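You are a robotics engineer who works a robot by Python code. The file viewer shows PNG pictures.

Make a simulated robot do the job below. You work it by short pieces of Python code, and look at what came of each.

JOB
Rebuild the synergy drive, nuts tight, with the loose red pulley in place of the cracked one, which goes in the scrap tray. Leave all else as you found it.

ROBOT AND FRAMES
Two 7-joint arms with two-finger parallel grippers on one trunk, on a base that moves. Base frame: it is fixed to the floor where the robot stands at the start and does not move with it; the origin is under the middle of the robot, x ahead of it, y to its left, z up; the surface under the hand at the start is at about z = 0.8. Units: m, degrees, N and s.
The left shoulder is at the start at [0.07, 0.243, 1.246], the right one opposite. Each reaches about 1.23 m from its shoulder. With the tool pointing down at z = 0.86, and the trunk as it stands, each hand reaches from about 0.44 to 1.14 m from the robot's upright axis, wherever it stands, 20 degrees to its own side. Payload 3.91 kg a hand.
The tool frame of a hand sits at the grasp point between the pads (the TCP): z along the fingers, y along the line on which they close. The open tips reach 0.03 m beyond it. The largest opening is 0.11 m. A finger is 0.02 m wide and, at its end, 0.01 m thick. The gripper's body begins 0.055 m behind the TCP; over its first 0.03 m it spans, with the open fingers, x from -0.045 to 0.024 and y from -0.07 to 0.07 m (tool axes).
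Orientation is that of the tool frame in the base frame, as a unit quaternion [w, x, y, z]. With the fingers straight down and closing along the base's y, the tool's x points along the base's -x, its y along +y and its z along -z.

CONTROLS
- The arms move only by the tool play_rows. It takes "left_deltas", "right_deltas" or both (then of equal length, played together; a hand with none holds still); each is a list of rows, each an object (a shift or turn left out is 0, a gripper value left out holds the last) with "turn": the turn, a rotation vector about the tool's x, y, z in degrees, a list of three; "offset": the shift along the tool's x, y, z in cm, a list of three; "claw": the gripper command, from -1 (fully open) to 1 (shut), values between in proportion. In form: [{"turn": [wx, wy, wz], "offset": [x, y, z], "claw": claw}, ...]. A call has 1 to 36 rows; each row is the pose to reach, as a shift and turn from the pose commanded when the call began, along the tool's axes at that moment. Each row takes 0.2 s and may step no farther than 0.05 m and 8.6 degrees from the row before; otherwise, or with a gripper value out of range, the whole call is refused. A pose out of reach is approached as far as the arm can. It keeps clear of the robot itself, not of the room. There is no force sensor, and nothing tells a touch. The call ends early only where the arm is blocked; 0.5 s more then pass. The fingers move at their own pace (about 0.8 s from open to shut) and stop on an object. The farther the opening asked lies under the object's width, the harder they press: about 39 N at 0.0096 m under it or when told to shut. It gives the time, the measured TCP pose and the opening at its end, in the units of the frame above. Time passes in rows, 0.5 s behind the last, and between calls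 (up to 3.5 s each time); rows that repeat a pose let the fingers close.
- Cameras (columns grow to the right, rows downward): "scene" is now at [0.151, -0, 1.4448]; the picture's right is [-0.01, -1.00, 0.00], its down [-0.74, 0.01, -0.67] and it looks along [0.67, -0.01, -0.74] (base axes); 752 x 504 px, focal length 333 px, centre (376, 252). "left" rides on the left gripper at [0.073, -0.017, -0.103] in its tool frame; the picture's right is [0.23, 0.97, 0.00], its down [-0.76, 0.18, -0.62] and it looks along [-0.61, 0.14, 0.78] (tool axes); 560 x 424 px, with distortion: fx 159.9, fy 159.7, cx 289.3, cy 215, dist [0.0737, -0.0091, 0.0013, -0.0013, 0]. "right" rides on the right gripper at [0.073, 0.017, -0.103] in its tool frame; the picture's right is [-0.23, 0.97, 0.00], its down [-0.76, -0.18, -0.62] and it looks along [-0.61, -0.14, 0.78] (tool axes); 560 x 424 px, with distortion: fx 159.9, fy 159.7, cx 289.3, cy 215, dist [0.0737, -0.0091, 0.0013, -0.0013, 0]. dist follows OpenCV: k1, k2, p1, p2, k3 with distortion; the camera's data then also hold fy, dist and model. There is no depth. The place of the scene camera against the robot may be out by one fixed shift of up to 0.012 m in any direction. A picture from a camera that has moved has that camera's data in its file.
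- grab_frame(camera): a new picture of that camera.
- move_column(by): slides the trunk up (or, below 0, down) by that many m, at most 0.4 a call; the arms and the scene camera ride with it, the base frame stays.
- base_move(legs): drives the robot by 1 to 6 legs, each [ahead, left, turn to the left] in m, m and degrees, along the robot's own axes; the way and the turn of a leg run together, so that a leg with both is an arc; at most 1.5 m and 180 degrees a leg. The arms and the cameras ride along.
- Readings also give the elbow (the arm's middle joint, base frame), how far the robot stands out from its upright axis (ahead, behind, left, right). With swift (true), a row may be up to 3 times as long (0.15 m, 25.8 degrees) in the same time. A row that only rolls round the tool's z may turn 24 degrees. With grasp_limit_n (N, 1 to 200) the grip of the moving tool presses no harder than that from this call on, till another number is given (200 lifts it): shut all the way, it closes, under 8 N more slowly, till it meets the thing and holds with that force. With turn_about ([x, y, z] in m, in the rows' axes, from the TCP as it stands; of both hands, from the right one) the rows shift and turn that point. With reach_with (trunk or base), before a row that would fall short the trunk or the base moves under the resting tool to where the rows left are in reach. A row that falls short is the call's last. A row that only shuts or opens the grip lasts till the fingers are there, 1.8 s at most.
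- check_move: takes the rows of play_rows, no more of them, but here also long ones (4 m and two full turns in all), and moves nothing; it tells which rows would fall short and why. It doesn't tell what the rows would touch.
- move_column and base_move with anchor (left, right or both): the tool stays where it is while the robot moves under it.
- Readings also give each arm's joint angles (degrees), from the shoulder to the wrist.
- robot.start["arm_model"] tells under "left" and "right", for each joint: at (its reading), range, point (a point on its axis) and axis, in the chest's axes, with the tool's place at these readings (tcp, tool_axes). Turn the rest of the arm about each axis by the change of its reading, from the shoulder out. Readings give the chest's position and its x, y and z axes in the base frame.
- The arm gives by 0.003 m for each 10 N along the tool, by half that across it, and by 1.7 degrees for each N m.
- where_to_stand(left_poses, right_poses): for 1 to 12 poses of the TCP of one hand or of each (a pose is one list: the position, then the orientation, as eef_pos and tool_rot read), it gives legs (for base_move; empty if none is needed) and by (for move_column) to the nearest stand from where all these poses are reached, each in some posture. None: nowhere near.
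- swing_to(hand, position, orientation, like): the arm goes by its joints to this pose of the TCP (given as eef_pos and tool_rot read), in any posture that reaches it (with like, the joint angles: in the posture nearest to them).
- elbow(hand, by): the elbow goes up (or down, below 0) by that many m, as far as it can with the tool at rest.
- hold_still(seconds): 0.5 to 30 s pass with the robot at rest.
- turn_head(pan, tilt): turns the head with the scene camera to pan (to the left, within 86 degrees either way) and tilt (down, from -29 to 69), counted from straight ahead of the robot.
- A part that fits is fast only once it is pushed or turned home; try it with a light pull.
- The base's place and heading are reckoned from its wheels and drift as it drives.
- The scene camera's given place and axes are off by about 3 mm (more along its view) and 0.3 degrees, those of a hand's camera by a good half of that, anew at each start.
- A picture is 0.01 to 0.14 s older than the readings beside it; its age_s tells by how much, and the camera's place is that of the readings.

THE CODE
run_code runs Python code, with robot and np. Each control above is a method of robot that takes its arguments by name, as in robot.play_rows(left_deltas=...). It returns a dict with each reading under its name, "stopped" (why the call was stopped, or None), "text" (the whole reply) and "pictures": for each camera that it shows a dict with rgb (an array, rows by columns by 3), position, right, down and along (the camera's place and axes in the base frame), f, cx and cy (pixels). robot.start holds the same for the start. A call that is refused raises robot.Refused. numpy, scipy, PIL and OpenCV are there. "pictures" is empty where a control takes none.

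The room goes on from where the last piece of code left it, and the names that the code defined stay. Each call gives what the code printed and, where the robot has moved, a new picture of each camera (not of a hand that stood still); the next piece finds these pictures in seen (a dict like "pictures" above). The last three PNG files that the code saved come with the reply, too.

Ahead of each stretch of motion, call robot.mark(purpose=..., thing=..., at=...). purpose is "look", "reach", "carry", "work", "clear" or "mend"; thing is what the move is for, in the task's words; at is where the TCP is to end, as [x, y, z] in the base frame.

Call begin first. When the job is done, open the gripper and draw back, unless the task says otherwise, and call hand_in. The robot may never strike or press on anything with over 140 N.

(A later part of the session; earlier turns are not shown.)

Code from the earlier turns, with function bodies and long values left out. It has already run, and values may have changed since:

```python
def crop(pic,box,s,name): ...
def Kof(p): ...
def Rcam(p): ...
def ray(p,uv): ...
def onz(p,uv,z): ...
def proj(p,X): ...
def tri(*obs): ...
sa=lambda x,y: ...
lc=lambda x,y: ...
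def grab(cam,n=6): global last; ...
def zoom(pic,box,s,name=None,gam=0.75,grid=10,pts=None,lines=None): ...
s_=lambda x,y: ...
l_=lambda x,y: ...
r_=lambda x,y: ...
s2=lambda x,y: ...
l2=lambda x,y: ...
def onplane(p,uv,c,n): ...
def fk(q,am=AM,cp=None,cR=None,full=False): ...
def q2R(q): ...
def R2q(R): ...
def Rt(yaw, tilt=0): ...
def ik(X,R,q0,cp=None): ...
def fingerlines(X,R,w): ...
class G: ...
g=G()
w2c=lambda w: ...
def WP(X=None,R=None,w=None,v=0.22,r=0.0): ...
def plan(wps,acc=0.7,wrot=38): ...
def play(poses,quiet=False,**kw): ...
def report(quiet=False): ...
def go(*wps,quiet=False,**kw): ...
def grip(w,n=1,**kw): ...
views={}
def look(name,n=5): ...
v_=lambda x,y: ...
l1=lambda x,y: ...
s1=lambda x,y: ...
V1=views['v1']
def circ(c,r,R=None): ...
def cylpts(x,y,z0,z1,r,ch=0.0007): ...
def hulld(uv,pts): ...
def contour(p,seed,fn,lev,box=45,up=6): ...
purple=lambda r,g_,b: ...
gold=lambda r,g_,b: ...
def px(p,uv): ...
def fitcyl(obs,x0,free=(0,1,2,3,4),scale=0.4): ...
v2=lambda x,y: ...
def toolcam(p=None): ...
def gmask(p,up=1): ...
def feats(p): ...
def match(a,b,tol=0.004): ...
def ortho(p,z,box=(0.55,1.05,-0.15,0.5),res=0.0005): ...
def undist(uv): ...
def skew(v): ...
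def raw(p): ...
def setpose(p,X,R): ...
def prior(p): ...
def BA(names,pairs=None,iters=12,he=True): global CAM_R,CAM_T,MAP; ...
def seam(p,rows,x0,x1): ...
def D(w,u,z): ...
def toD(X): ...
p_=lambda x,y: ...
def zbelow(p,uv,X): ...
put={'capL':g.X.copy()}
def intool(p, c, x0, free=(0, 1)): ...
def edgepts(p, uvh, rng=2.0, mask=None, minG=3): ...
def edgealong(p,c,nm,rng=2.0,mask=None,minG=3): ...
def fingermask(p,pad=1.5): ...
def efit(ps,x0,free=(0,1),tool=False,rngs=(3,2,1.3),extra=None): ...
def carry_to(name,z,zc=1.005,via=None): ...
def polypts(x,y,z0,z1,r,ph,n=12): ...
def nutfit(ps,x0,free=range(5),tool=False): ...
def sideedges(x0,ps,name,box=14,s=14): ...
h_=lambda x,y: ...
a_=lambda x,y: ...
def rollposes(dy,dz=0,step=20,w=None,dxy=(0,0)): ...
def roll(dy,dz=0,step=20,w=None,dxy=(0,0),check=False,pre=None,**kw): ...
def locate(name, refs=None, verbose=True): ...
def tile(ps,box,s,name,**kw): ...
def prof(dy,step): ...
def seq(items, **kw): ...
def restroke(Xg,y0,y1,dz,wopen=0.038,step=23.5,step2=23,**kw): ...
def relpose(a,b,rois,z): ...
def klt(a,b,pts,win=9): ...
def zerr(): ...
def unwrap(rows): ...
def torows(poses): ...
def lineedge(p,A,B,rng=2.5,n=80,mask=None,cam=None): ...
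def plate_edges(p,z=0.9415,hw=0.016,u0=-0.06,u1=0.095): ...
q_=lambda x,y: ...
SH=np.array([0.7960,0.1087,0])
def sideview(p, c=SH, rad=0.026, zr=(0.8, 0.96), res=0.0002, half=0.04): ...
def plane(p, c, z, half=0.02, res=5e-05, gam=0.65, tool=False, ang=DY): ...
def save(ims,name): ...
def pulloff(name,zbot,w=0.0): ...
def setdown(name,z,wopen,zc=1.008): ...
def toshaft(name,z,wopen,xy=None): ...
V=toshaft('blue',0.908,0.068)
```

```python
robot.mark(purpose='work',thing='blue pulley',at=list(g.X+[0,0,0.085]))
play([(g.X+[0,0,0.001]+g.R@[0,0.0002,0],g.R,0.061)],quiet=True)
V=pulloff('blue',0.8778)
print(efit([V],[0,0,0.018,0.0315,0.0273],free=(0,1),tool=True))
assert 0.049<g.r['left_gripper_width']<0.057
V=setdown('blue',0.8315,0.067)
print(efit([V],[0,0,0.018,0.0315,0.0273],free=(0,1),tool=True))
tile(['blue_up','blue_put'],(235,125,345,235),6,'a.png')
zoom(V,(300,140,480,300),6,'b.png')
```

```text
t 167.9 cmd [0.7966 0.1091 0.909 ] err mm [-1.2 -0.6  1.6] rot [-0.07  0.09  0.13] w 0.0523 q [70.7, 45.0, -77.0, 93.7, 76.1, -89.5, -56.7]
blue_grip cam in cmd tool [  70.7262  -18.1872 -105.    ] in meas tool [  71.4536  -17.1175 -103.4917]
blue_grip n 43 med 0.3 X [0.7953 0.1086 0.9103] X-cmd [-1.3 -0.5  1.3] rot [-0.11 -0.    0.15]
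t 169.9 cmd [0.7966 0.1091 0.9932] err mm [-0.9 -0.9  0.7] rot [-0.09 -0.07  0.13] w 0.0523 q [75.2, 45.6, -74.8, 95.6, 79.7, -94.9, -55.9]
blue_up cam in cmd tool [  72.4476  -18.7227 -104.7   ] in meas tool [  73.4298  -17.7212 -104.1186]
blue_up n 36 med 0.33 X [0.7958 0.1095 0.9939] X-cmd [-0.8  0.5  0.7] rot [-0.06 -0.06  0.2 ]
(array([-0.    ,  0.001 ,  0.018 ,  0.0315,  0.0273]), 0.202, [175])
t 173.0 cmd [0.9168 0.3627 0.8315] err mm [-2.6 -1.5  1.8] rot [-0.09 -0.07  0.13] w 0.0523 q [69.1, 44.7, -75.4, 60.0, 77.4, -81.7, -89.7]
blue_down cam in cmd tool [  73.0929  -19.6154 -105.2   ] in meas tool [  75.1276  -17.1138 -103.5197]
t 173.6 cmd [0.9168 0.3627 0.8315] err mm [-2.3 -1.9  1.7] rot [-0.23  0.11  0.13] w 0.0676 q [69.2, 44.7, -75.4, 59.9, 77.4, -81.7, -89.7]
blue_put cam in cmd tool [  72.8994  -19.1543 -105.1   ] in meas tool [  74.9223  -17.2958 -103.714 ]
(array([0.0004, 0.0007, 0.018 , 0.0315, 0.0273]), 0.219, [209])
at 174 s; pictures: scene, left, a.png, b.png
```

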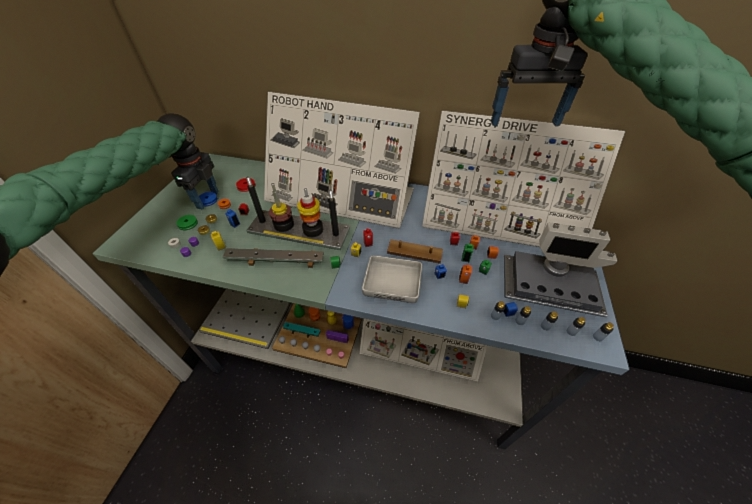

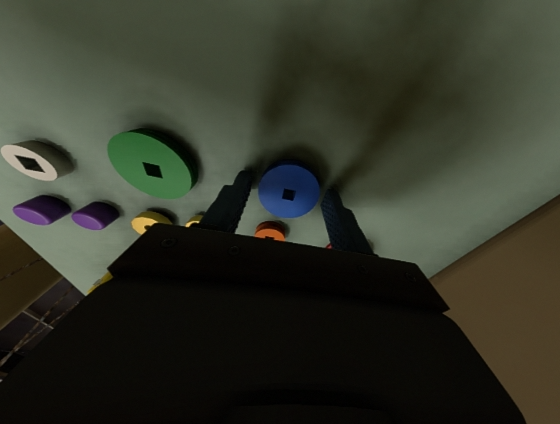

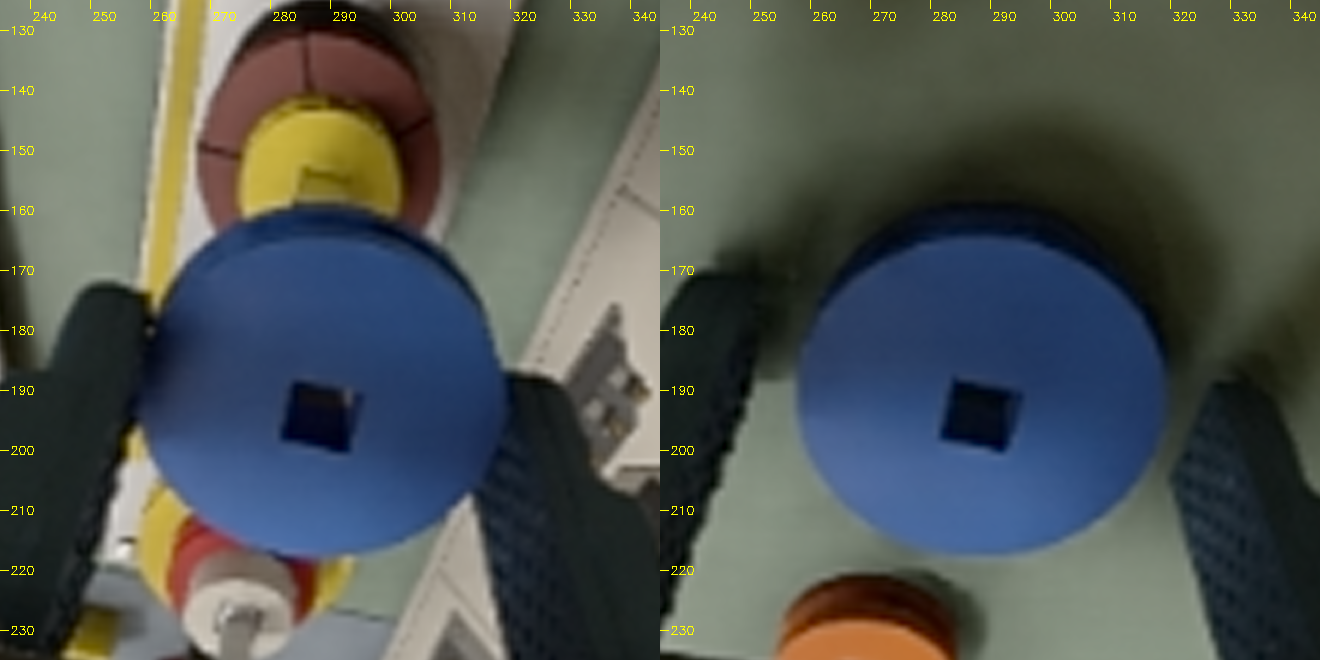

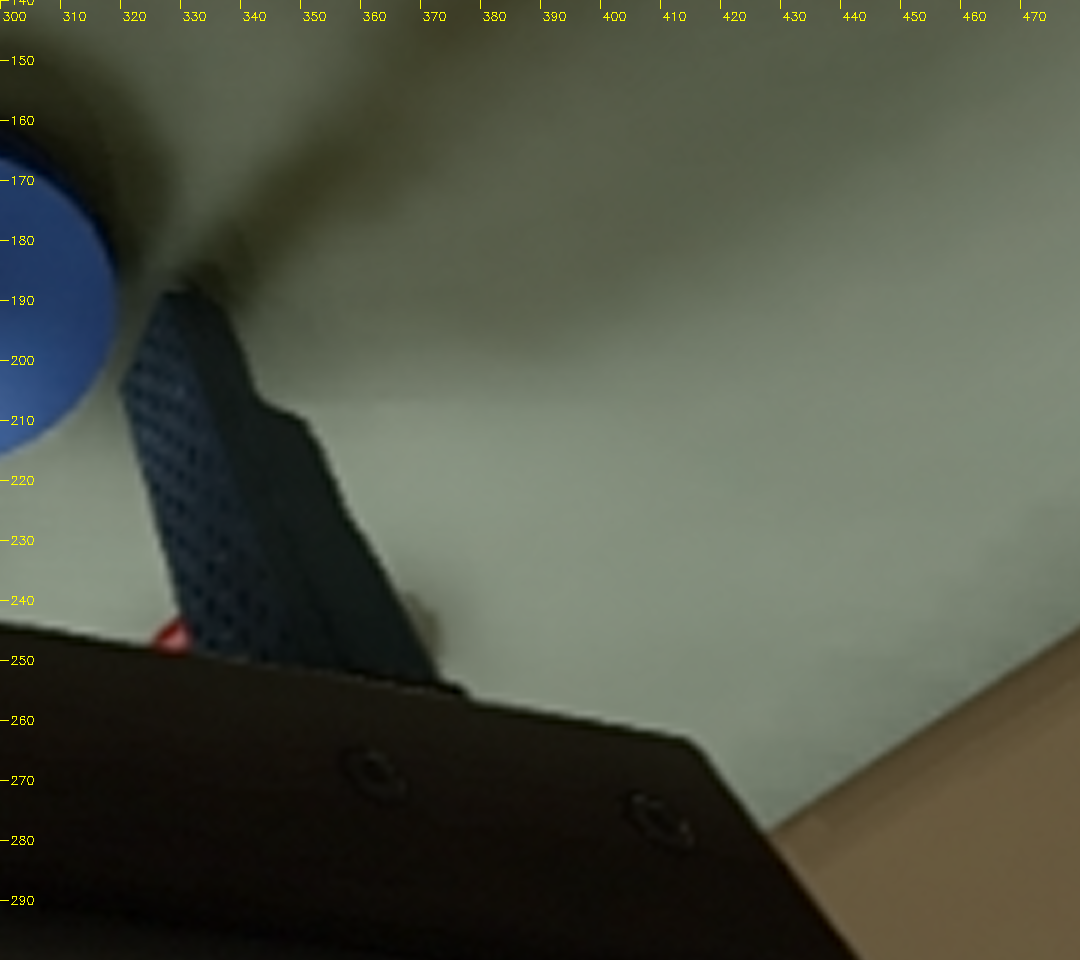

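```python
tc=toolcam()
for uv in [(157,223),(290,243),(415,262)]: print('rail',onz(tc,uv,-0.055))
PP=views['pl_put']
for uv in [(179.5,10),(179.5,120),(178,210)]: print('edge',toD(onz(PP,uv,0.8015)))
vs=[views[n] for n in('nL_300','nL_900','nL_150','v2','capR_up')]+[locate('nL_up',verbose=False)]
xr,e,n=efit(vs,[0.984,0.262,0.8015,0.8153,0.028],free=range(5),rngs=(4,2,1.3)); print('red',xr,e,n,toD(xr[:3]))
save([plane(views[n],xr,xr[3],0.032,0.00015,gam=0.6) for n in('nL_300','nL_up','nL_150')],'a.png')
print('crack',efit([views['blue_up'],views['pl_put'],views['p1_down']],[SH[0],SH[1],0.850,0.864,0.028],free=(4,),extra=lambda p,e:np.ones(len(e),bool)))
print('yellow',efit([views['blue_up']],[SH[0],SH[1],0.864,0.878,0.019],free=(4,),extra=lambda p,e:(hulld(proj(toolcam(),cylpts(0,0,0.018,0.0315,0.028)),e)>1)))
NA=views['nR_at']
zoom(NA,(335,160,450,240),10,'b.png'); zoom(views['v1'],(0,0,150,110),7,'c.png')
for nm,X,R in [('yel',(0.79,0.11,0.89),Rt(-190,-25)),('yelhi',(0.79,0.11,1.0),Rt(-190,-25)),('front',(0.61,0.05,0.83),Rt(-190,-25)),('tray',(0.6,-0.19,0.83),Rt(-190,-25)),('red',(0.975,0.26,0.83),Rt(-150,-25))]:
    q,e=ik(np.array(X),R,np.array([69,45,-75,80,77,-85,-120.]),cp=np.array([-0.0268,-0.1493,1.2422])); print(nm,q.round(0),round(e,3),fk(q,cp=np.array([-0.0268,-0.1493,1.2422]),full=True)[2][3])
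```

```text
rail [ 0.0191 -0.0553 -0.055 ]
rail [ 0.019  -0.0023 -0.055 ]
rail [ 0.0205  0.0589 -0.055 ]
edge [-0.2094  0.0883  0.8015]
edge [-0.2099  0.0324  0.8015]
edge [-0.2096 -0.0609  0.8015]
red [0.9885 0.2673 0.799  0.8136 0.029 ] 0.203 [225, 225, 108, 80, 96, 202] [0.1479 0.2451 0.799 ]
crack (array([0.796 , 0.1087, 0.85  , 0.864 , 0.0286]), 0.463, [86, 113, 66])
yellow (array([0.796 , 0.1087, 0.864 , 0.878 , 0.0178]), 0.214, [57])
yel [  67.   51.  -79.  103.   57.  -68. -135.] 0.0 [0.3724 0.4904 1.1032]
yelhi [  73.   52.  -75.  106.   63.  -76. -136.] 0.0 [0.3786 0.4973 1.1441]
front [  58.   55.  -82.  124.   42.  -72. -117.] 0.0 [0.3218 0.5144 1.0648]
tray [  61.   29.  -87.  117.   38.  -86. -102.] 0.0 [0.4633 0.3212 1.0077]
red [  70.   39.  -80.   65.   55.  -67. -117.] 0.0 [0.4493 0.4045 1.0938]
at 174 s; pictures: a.png, b.png, c.png
```

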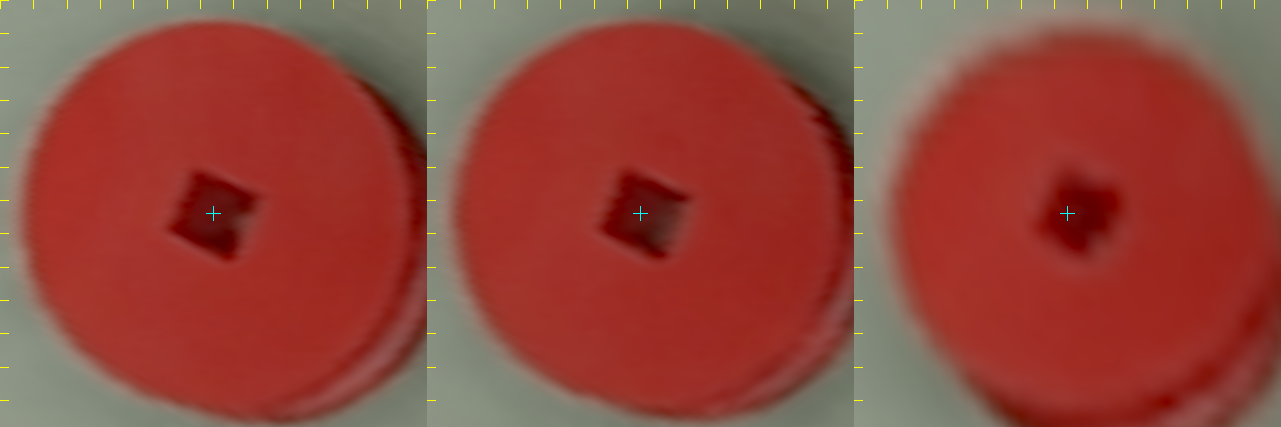

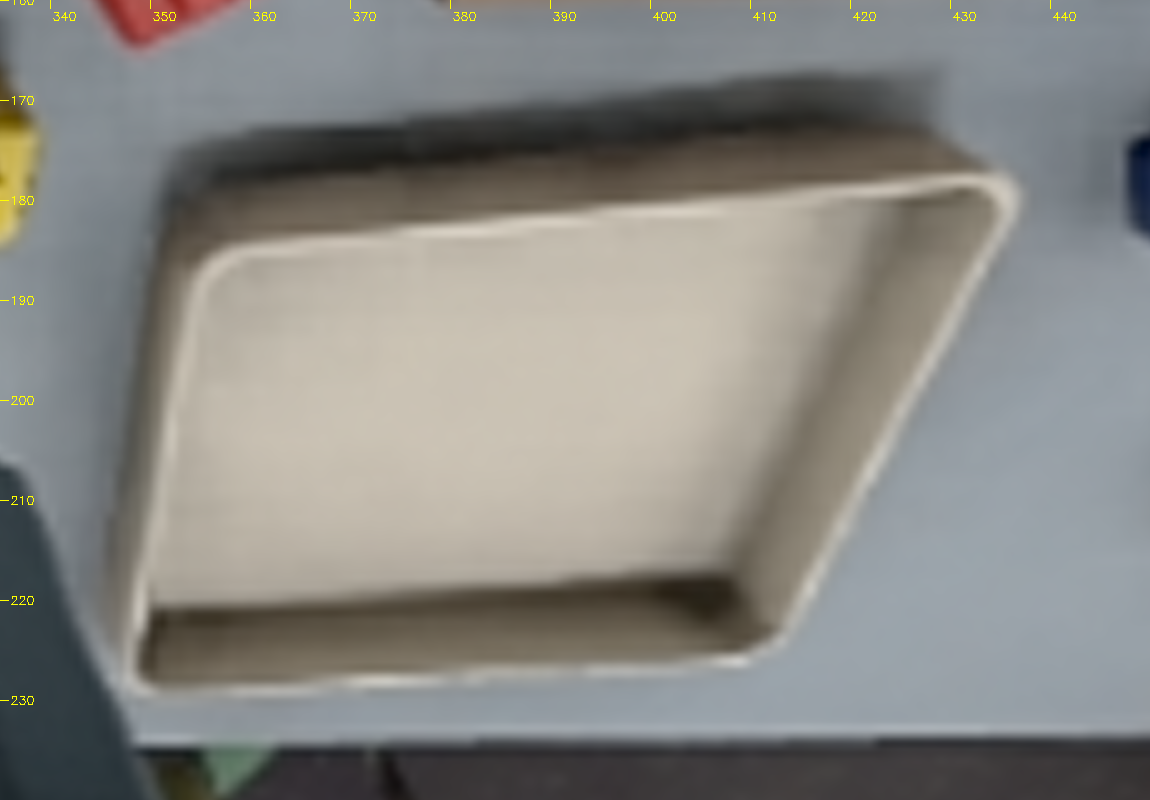

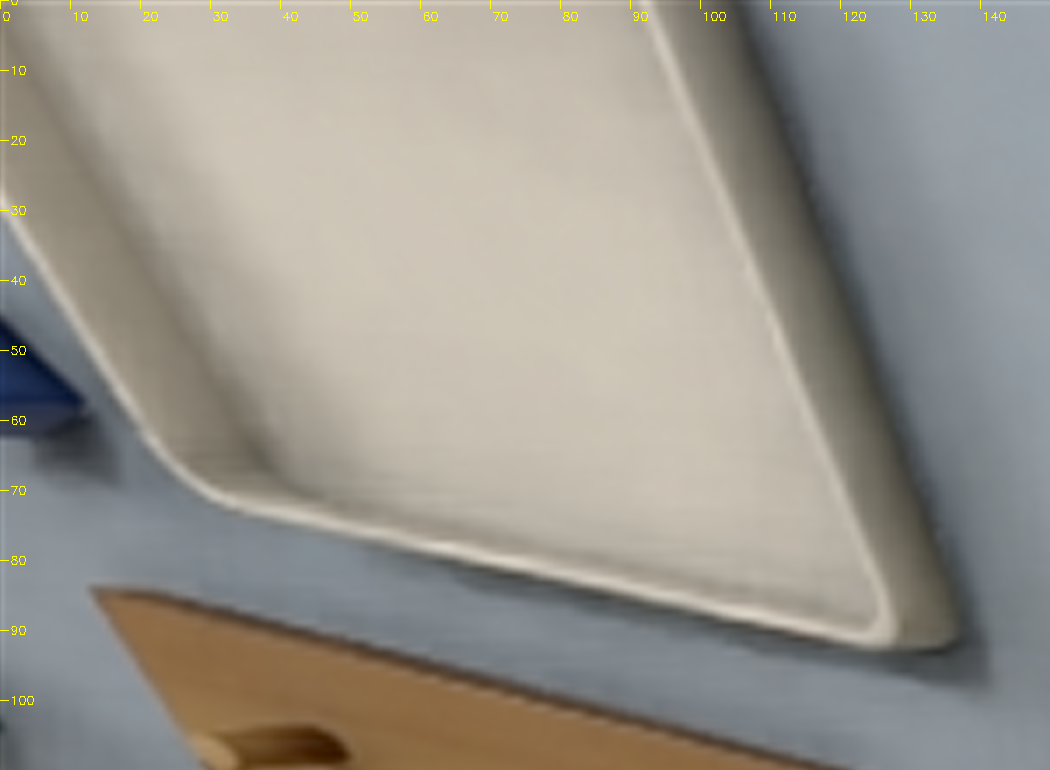

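```python
cpn=np.array(g.r['chest position'])
for y in (-195,-200,-205,-210,-215):
    q,e=ik(np.array((0.975,0.265,0.83)),Rt(y,-25),np.array([70,39,-80,65,55,-67,-150.]),cp=cpn); print(y,q.round(0),round(e,3))
YT=-178.0; RT=Rt(YT,-25); GP=np.array([-0.0055,0.0007,0.029]); ERR=np.array([-0.001,-0.0005,0.0013])
SH=np.array([0.7962,0.1086,0])
def tcp_for(xy,zb,R,h=0.003): return np.array([xy[0],xy[1],zb+h])-R@GP
tgt=tcp_for(SH,0.864,RT)-ERR
robot.mark(purpose='reach',thing='yellow pulley',at=list(tgt))
hi=tgt*[1,1,0]+[0,0,1.008]
ps=plan([WP(g.X+[0,0,0.07],v=0.2,r=0.03),WP(D(0.02,0.20,1.01),Rt(-145,-12),r=0.06),WP(hi,RT,0.05,r=0.02),WP(tgt+[0,0,0.045],v=0.15),WP(tgt+[0,0,0.025],v=0.07)])
print(len(ps),robot.check_move(left_deltas=torows(ps))['text'])
play(ps)
V=look('ye_hover'); locate('ye_hover'); print(g.r['left_elbow'])
zoom(V,(190,100,390,270),6,'a.png',gam=0.6,lines=[circ(SH+[0,0,0.878],0.018),circ(SH+[0,0,0.952],0.003)])
Sx=grab('scene'); zoom(Sx,(220,120,350,240),9,'b.png')
```

```text
-195 [  70.   43.  -81.   64.   75.  -54. -172.] 0.0
-200 [  84.   42. -108.   66.   90.  -42. -172.] 0.787
-205 [  86.   42. -113.   67.   90.  -39. -172.] 1.753
-210 [  89.   42. -119.   69.   90.  -36. -172.] 2.633
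-215 [  92.   41. -124.   70.   90.  -32. -172.] 3.395
17 every row is in reach
t 178.1 cmd [0.7899 0.1095 0.9193] err mm [-1.6 -0.   0.4] rot [0.11 0.16 0.14] w 0.0505 q [71.9, 51.2, -82.7, 106.3, 55.2, -73.4, -119.2]
ye_hover cam in cmd tool [  72.4429  -16.3217 -105.0162] in meas tool [  73.4819  -16.5094 -104.1283]
ye_hover n 43 med 0.38 X [0.7896 0.1096 0.9208] X-cmd [-0.3  0.1  1.5] rot [0.05 0.11 0.15]
[0.3813, 0.4921, 1.1398]
at 178 s; pictures: scene, left, a.png, b.png
```

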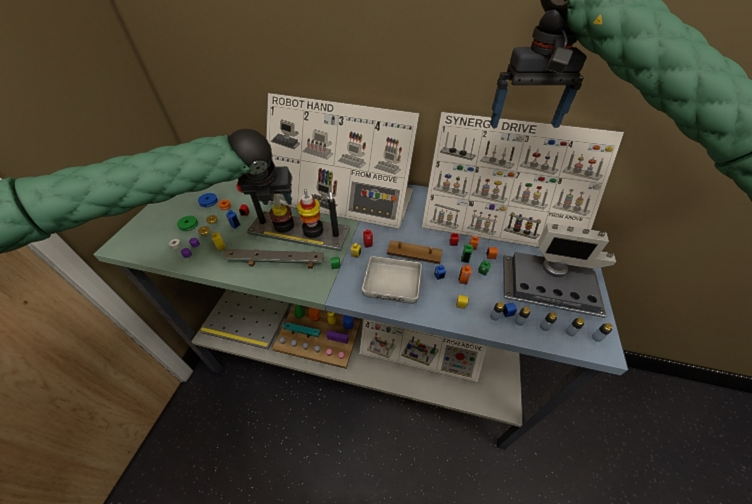

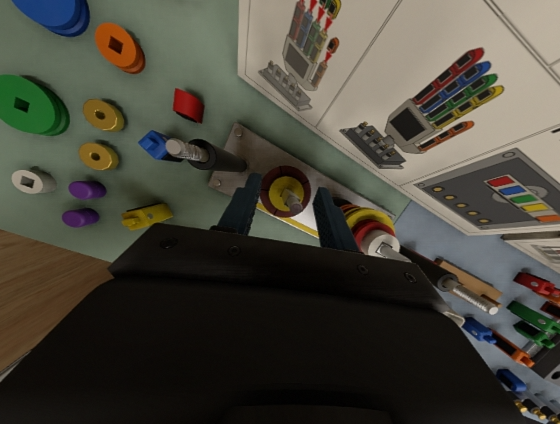

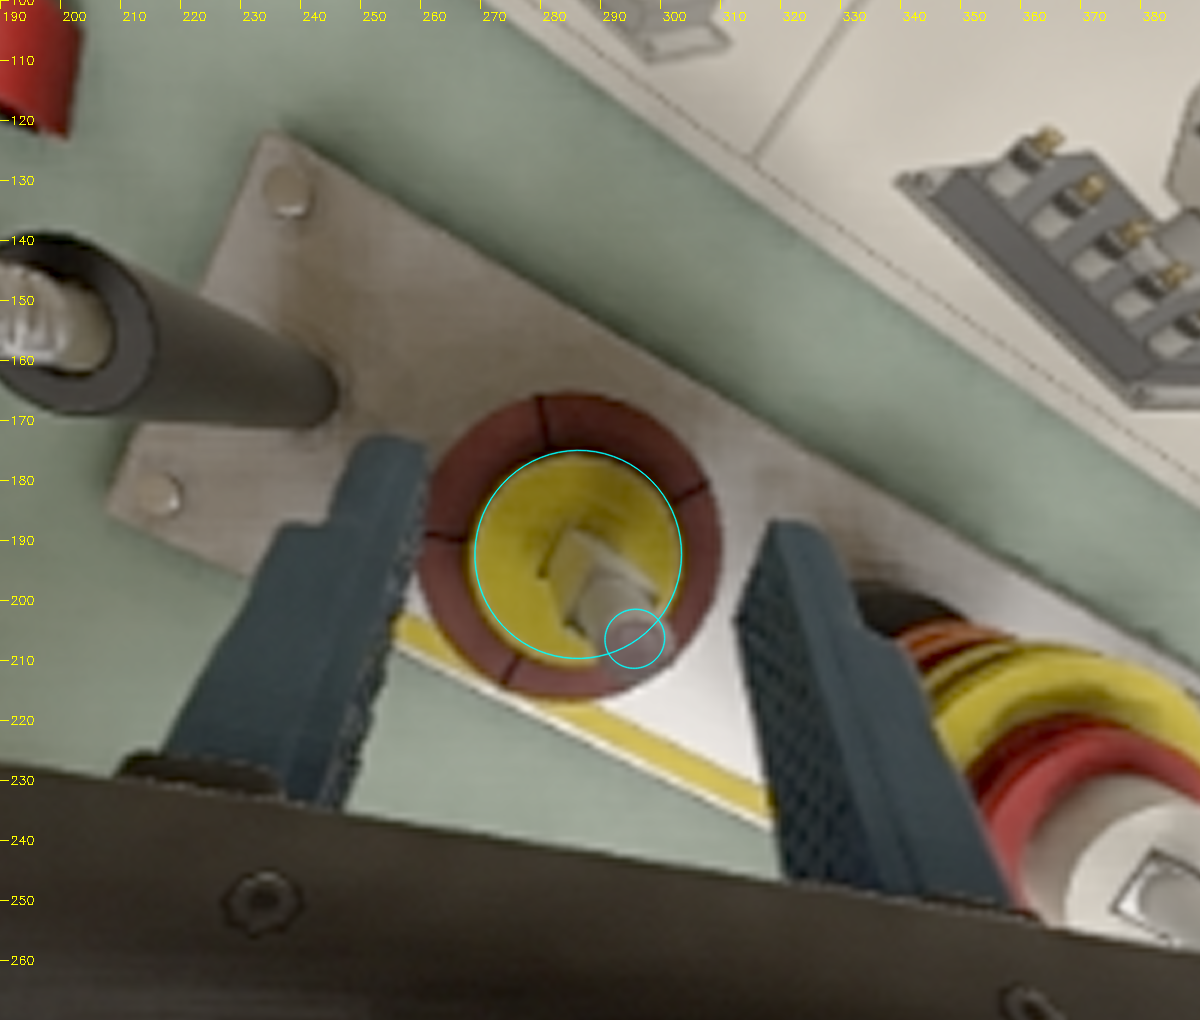

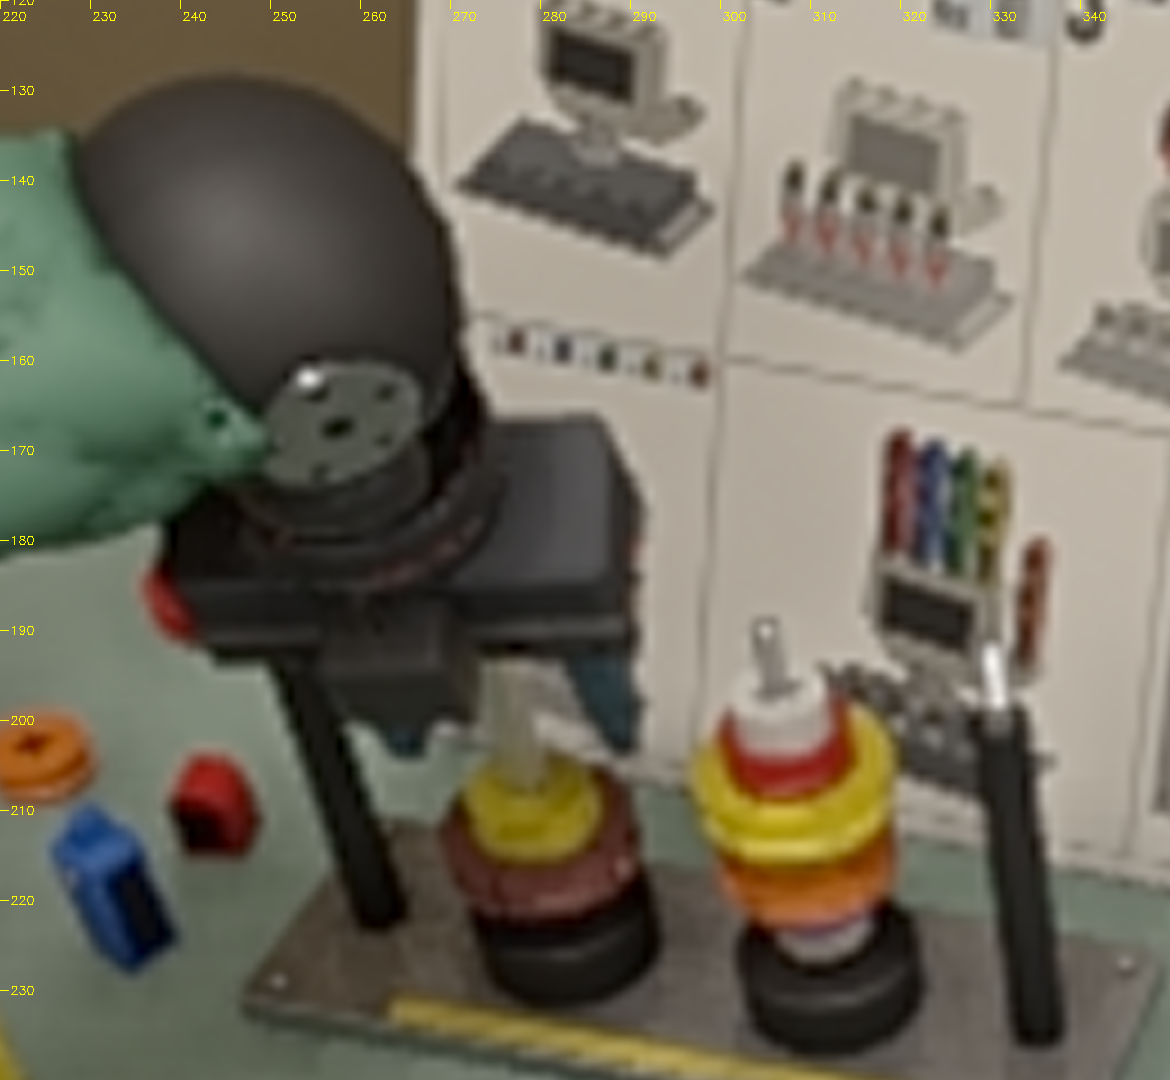

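```python
V=views['ye_hover']
top=lambda p,c,z,r,**k: efit([p],[c[0],c[1],z-0.0137,z,r],**k)
fy=efit([V],[SH[0],SH[1],0.864,0.878,0.018],free=(0,1,4)); fc=efit([V],[SH[0],SH[1],0.850,0.864,0.029],free=(0,1,4)); print(fy,fc)
c=(fy[0][:2]+fc[0][:2])/2
e=V['X']-V['Xc']
tgt=tcp_for(c,0.864,RT)-np.array([e[0]-0.0003,e[1],0.0013]); print(tgt)
go(WP(tgt,None,0.047,v=0.05))
V=look('yellow_at'); locate('yellow_at')
fy=efit([V],[c[0],c[1],0.864,0.878,0.018],free=(0,1)); print(fy, 'grip point',V['X']+V['R']@GP)
zoom(V,(220,140,360,250),8,'a.png',gam=0.6)
```

```text
(array([0.7951, 0.1086, 0.864 , 0.878 , 0.0183]), 0.099, [128]) (array([0.7951, 0.1087, 0.85  , 0.864 , 0.0293]), 0.095, [179])
[0.7884 0.109  0.8943]
t 179.3 cmd [0.7884 0.109  0.8943] err mm [-1.  -0.3  2. ] rot [-0.    0.29  0.11] w 0.0473 q [71.4, 51.0, -84.3, 105.8, 54.2, -71.6, -118.4]
yellow_at cam in cmd tool [  73.0545  -16.5664 -106.2757] in meas tool [  72.6246  -16.8022 -104.3985]
yellow_at n 23 med 0.42 X [0.7876 0.1095 0.8968] X-cmd [-0.8  0.5  2.5] rot [0.01 0.27 0.17]
(array([0.7953, 0.1086, 0.864 , 0.878 , 0.018 ]), 0.327, [151]) grip point [0.7947 0.1091 0.8681]
at 179 s; pictures: scene, left, a.png
```

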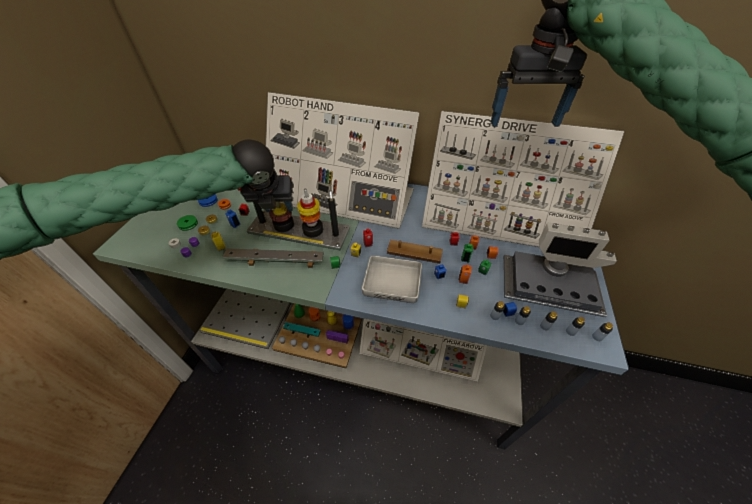

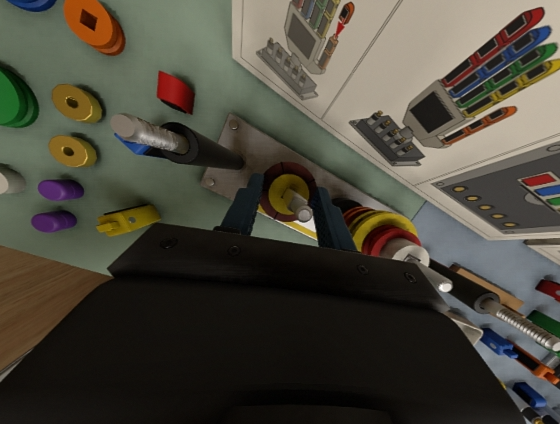

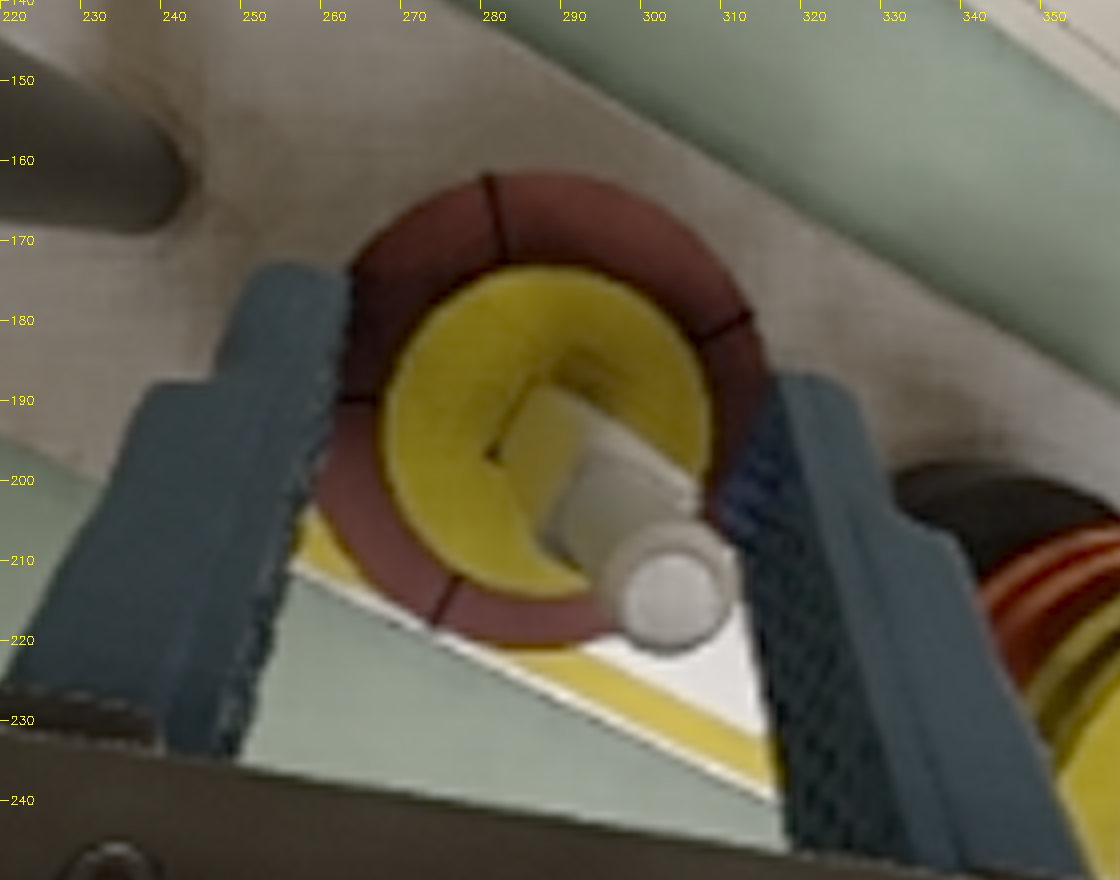

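```python
robot.mark(purpose='work',thing='yellow pulley',at=list(g.X+[0,0,0.097]))
play([(g.X+[0.0001,-0.0005,-0.0008],g.R,0.042)],quiet=True)
V=pulloff('yellow',0.864)
print(efit([V],[SH[0],SH[1],0.962,0.976,0.0185],free=(0,1,4)),V['X']+V['R']@GP)
print(efit([V],[SH[0],SH[1],0.850,0.864,0.029],free=(0,1,4),extra=lambda p,e:hulld(proj(p,cylpts(SH[0],SH[1],0.962,0.976,0.02)),e)>1))
tile(['yellow_grip','yellow_up'],(245,150,335,235),7.5,'a.png',gam=0.6)
```

```text
t 180.9 cmd [0.7885 0.1085 0.8935] err mm [-2.2 -0.5  2.9] rot [ 0.09 -0.07  0.25] w 0.034 q [71.4, 50.9, -84.3, 105.8, 53.8, -71.6, -118.2]
yellow_grip cam in cmd tool [  72.9464  -16.9626 -105.7744] in meas tool [  73.9134  -17.4705 -102.0699]
yellow_grip n 29 med 0.46 X [0.7878 0.1087 0.8966] X-cmd [-0.7  0.2  3.1] rot [ 0.1  -0.12  0.25]
t 183.2 cmd [0.7885 0.1085 0.9915] err mm [-1.9 -0.5  1.1] rot [0.09 0.04 0.25] w 0.0337 q [76.5, 51.9, -80.8, 108.4, 59.8, -78.0, -120.0]
yellow_up cam in cmd tool [  72.7728  -15.8459 -104.3107] in meas tool [  74.0254  -16.3687 -102.5114]
yellow_up n 74 med 0.36 X [0.7877 0.1083 0.9932] X-cmd [-0.7 -0.2  1.7] rot [0.03 0.04 0.28]
(array([0.7955, 0.1077, 0.962 , 0.976 , 0.018 ]), 0.097, [99]) [0.795  0.1079 0.9646]
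(array([0.795 , 0.1081, 0.85  , 0.864 , 0.0298]), 0.093, [34])
at 183 s; pictures: scene, left, a.png
```

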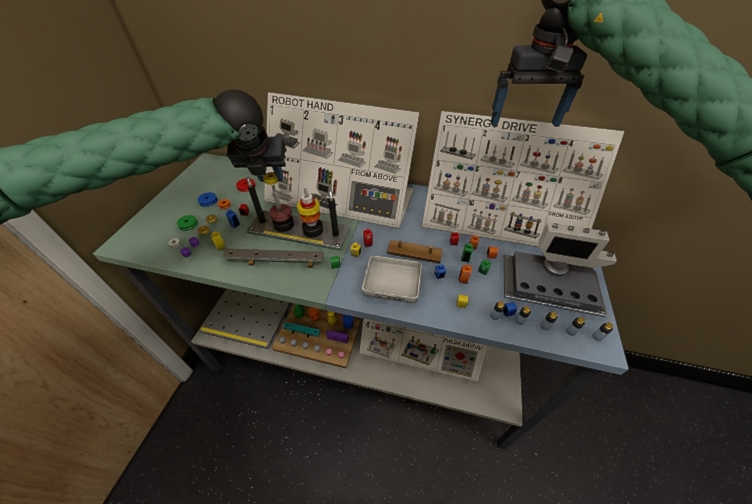

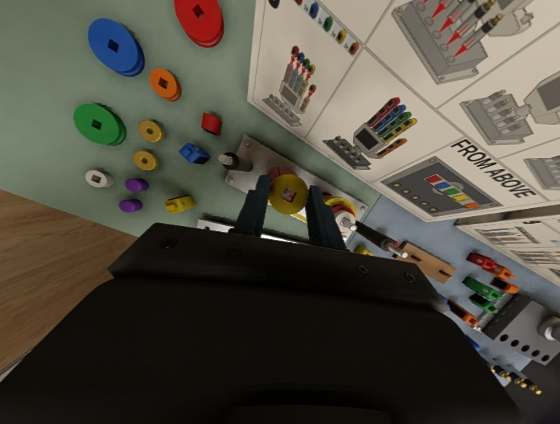

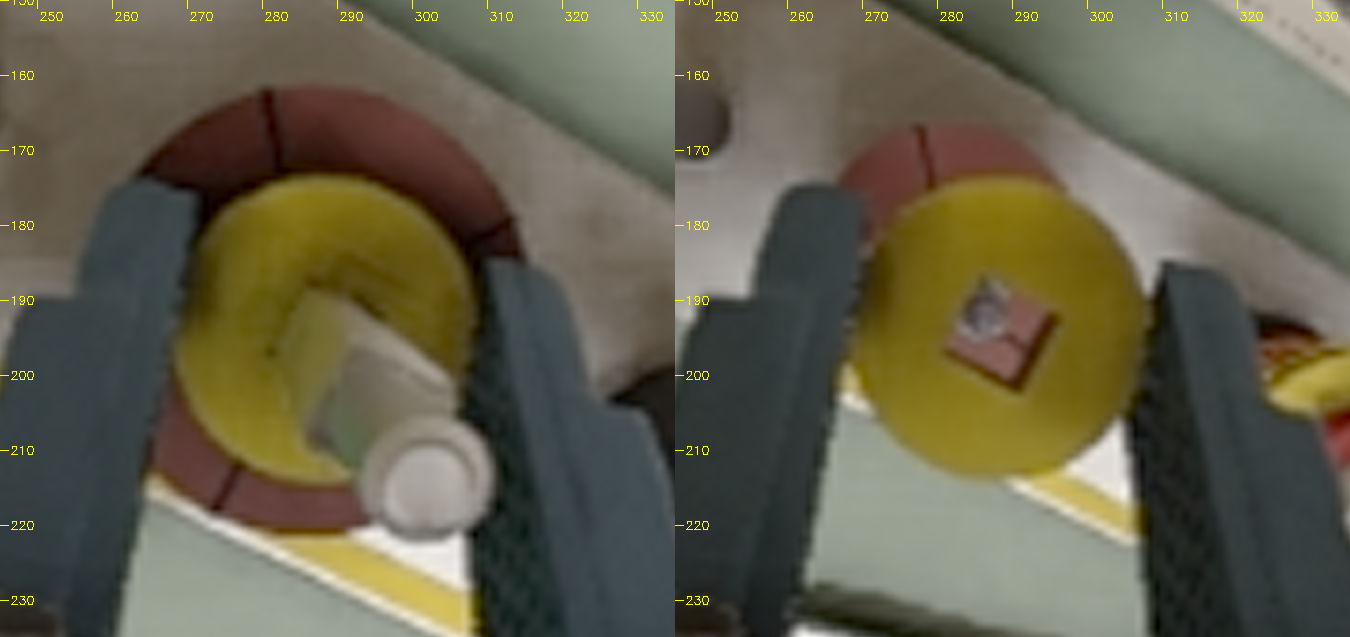

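```python
py=D(-0.158,-0.045,0)
tgt=tcp_for(py,0.8015,RT,h=0.004)-np.array([-0.001,-0.0003,0.0019]); print(tgt)
robot.mark(purpose='carry',thing='yellow pulley',at=list(tgt))
go(WP(tgt*[1,1,0]+[0,0,0.9945],v=0.2,r=0.06),WP(tgt+[0,0,0.016],v=0.18),WP(tgt,v=0.04))
look('yellow_down')
robot.mark(purpose='clear',thing='yellow pulley',at=list(tgt))
put['yellow']=g.X.copy(); grip(0.05); look('yellow_put')
tile(['yellow_up','yellow_down','yellow_put'],(250,155,330,230),5.5,'a.png',gam=0.6)
```

```text
[0.6145 0.0619 0.8322]
t 186.0 cmd [0.6145 0.0619 0.8322] err mm [-1.8 -0.2  0.7] rot [0.2  0.05 0.28] w 0.0337 q [64.0, 54.9, -89.2, 125.0, 40.6, -76.0, -101.2]
yellow_down cam in cmd tool [  72.5486  -16.2808 -104.7462] in meas tool [  73.8681  -16.7231 -103.3198]
t 186.6 cmd [0.6145 0.0619 0.8322] err mm [-1.5 -1.5  2.7] rot [0.11 0.16 0.14] w 0.0499 q [64.0, 54.9, -89.2, 125.1, 40.8, -76.1, -101.3]
yellow_put cam in cmd tool [  73.3278  -16.4737 -105.9276] in meas tool [  73.3446  -18.0949 -102.9762]
at 187 s; pictures: scene, left, a.png
```

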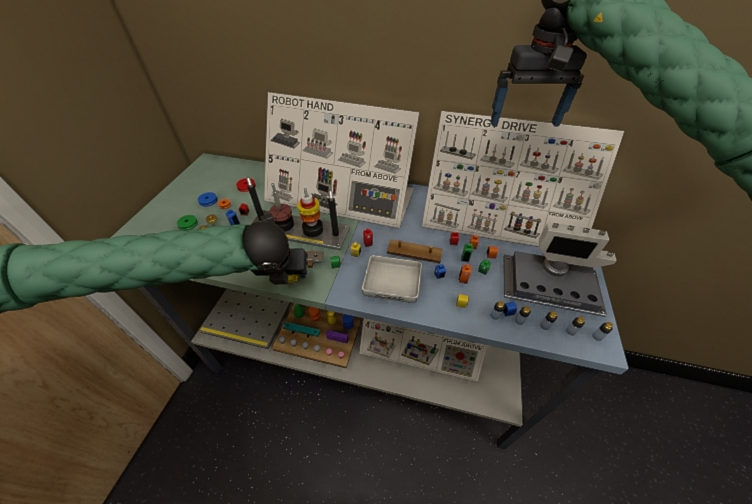

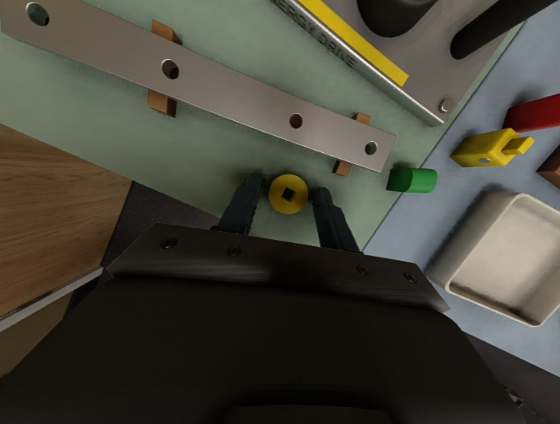

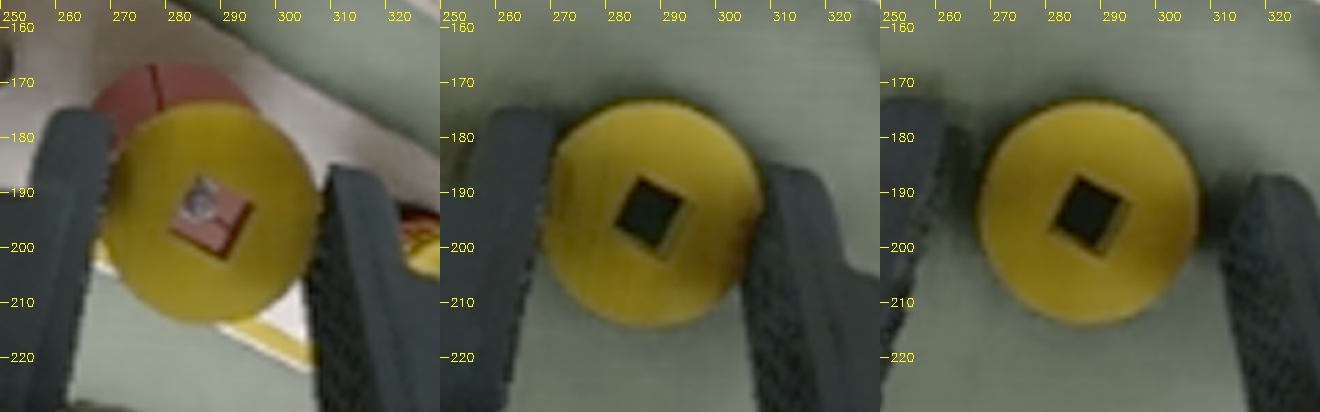

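```python
tgt=np.array([0.7885,0.1087,0.8935-0.0135])
robot.mark(purpose='reach',thing='cracked pulley',at=list(tgt))
go(WP(g.X*[1,1,0]+[0,0,0.9945],v=0.22,r=0.06),WP(tgt*[1,1,0]+[0,0,0.9945],None,0.069,v=0.2,r=0.02),WP(tgt+[0,0,0.04],v=0.13),WP(tgt,v=0.05))
V=look('crack_at'); locate('crack_at')
fc=efit([V],[0.795,0.1086,0.850,0.864,0.029],free=(0,1,4)); print(fc,'grip point',V['X']+V['R']@GP)
zoom(V,(200,130,420,280),6,'a.png',gam=0.6)
```

```text
t 190.1 cmd [0.7885 0.1087 0.88  ] err mm [-2.4 -1.9  1. ] rot [-0.02  0.04  0.23] w 0.069 q [70.5, 50.8, -84.4, 105.3, 53.2, -70.8, -118.2]
crack_at cam in cmd tool [  73.2447  -17.2422 -104.9814] in meas tool [  75.0509  -18.9107 -103.0641]
crack_at n 14 med 0.84 X [0.7883 0.1084 0.8813] X-cmd [-0.2 -0.3  1.3] rot [-0.08  0.02  0.28]
(array([0.7956, 0.1074, 0.85  , 0.864 , 0.0293]), 0.099, [238]) grip point [0.7956 0.108  0.8527]
at 190 s; pictures: scene, left, a.png
```

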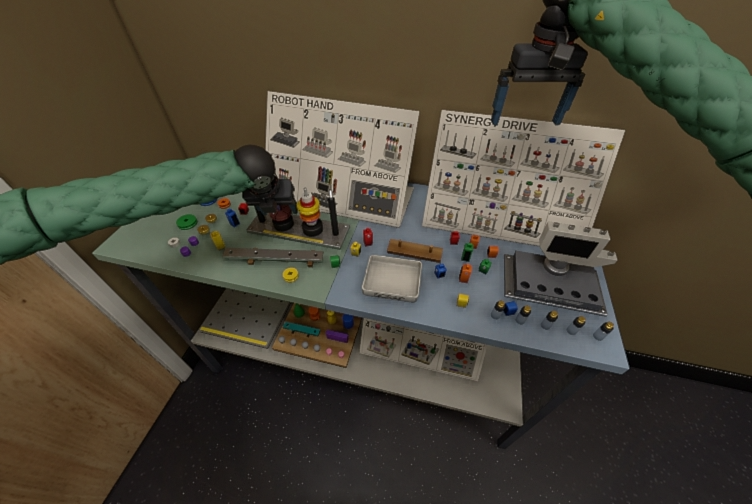

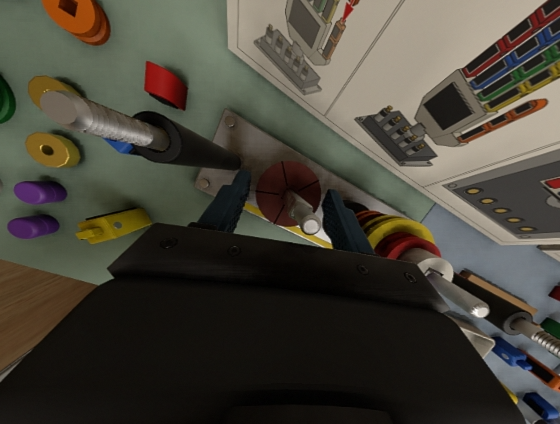

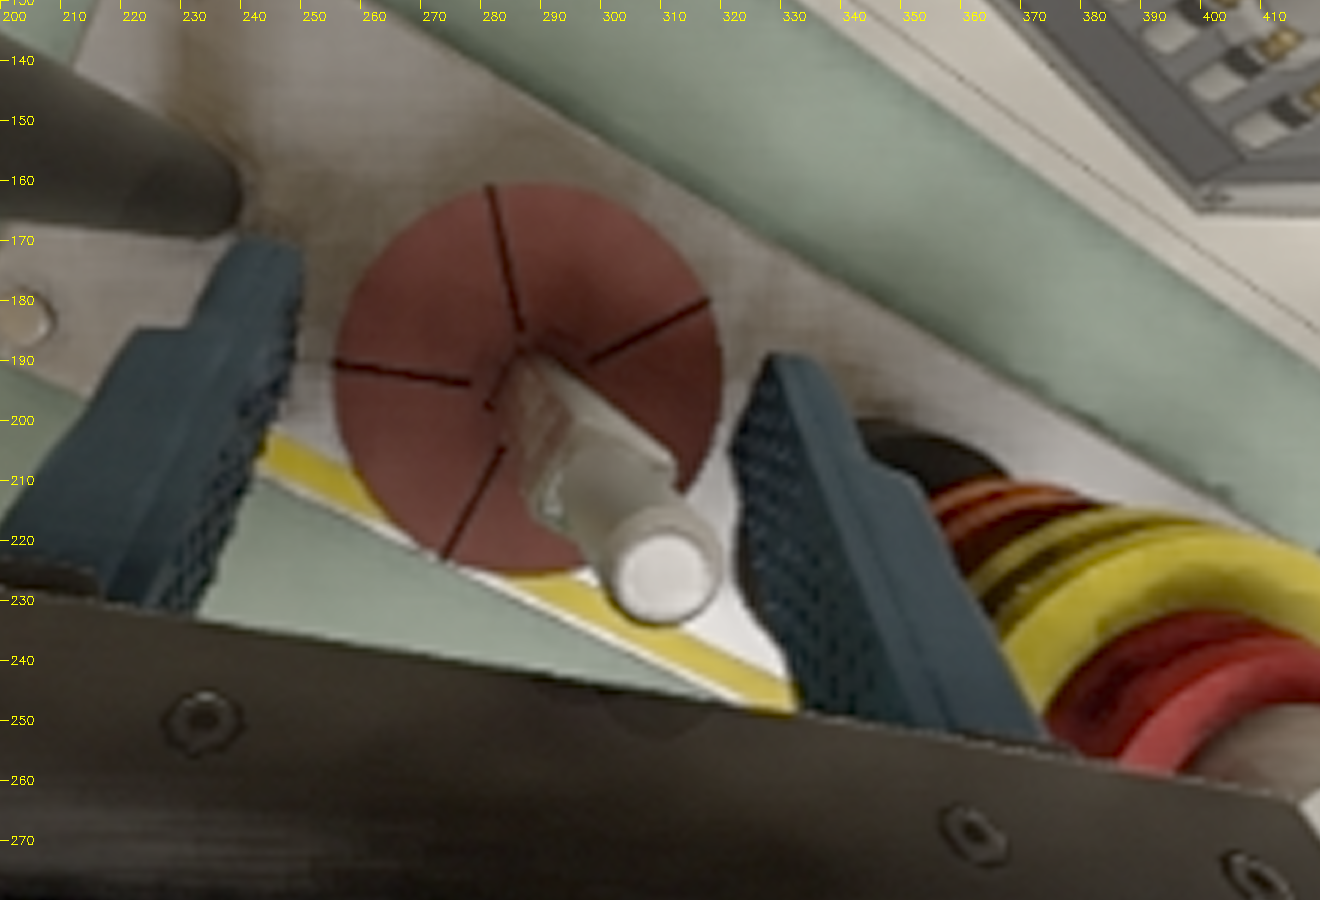

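```python
robot.mark(purpose='work',thing='cracked pulley',at=list(g.X+[0,0,0.113]))
play([(g.X+[0.0,-0.0005,0.0008],g.R,0.064)],quiet=True)
V=pulloff('crack',0.850,w=0.051)
print(efit([V],[SH[0],SH[1],0.962,0.976,0.029],free=(0,1,4)),V['X']+V['R']@GP)
tile(['crack_grip','crack_up'],(245,150,335,235),7.5,'a.png',gam=0.6)
NA=views['nR_at']; n_=lambda x,y:(335+x/10,160+y/10)
print(tri((NA,n_(218,263)),(V1,(886/7,637/7))),tri((NA,n_(1003,185)),(V1,(190/7,483/7))))
cs=np.array([onz(NA,n_(*a),0.826) for a in [(205,252),(1025,175),(775,655),(127,692)]]); print(cs,cs.mean(0),np.linalg.norm(np.diff(cs,axis=0),axis=1))
YPv=locate('yellow_put'); zoom(YPv,(400,160,560,340),5,'b.png',lines=[np.vstack([np.linspace(cs[i],cs[(i+1)%4],10) for i in range(4)])])
```

```text
t 191.4 cmd [0.7885 0.1082 0.8808] err mm [-1.5 -0.7  0.6] rot [-0.03  0.15  0.23] w 0.0563 q [70.6, 50.7, -84.4, 105.3, 53.3, -70.9, -118.2]
crack_grip cam in cmd tool [  73.6253  -17.4456 -106.0176] in meas tool [  74.5374  -17.9543 -105.0068]
crack_grip n 21 med 0.49 X [0.7885 0.1087 0.8827] X-cmd [-0.   0.5  1.9] rot [-0.01  0.14  0.16]
t 193.7 cmd [0.7885 0.1082 0.9928] err mm [-0.9  0.   1.2] rot [-0.14  0.29  0.2 ] w 0.0563 q [77.0, 51.9, -81.1, 108.4, 60.2, -77.9, -120.0]
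crack_up cam in cmd tool [  73.9492  -17.9138 -104.5426] in meas tool [  73.8026  -17.5164 -103.4634]
crack_up n 72 med 0.32 X [0.7882 0.1082 0.9945] X-cmd [-0.3  0.   1.7] rot [-0.2   0.18  0.2 ]
(array([0.7955, 0.1073, 0.962 , 0.976 , 0.0294]), 0.099, [192]) [0.7954 0.1077 0.9658]
(array([ 0.6695, -0.1342,  0.8272]), [0.0002, 0.0002]) (array([ 0.6469, -0.2546,  0.8258]), [0.0011, 0.0011])
[[ 0.6717 -0.1323  0.826 ]
 [ 0.649  -0.2558  0.826 ]
 [ 0.5453 -0.2375  0.826 ]
 [ 0.5681 -0.1134  0.826 ]] [ 0.6085 -0.1848  0.826 ] [0.1256 0.1054 0.1262]
yellow_put few matches 0
at 194 s; pictures: scene, left, a.png, b.png
```

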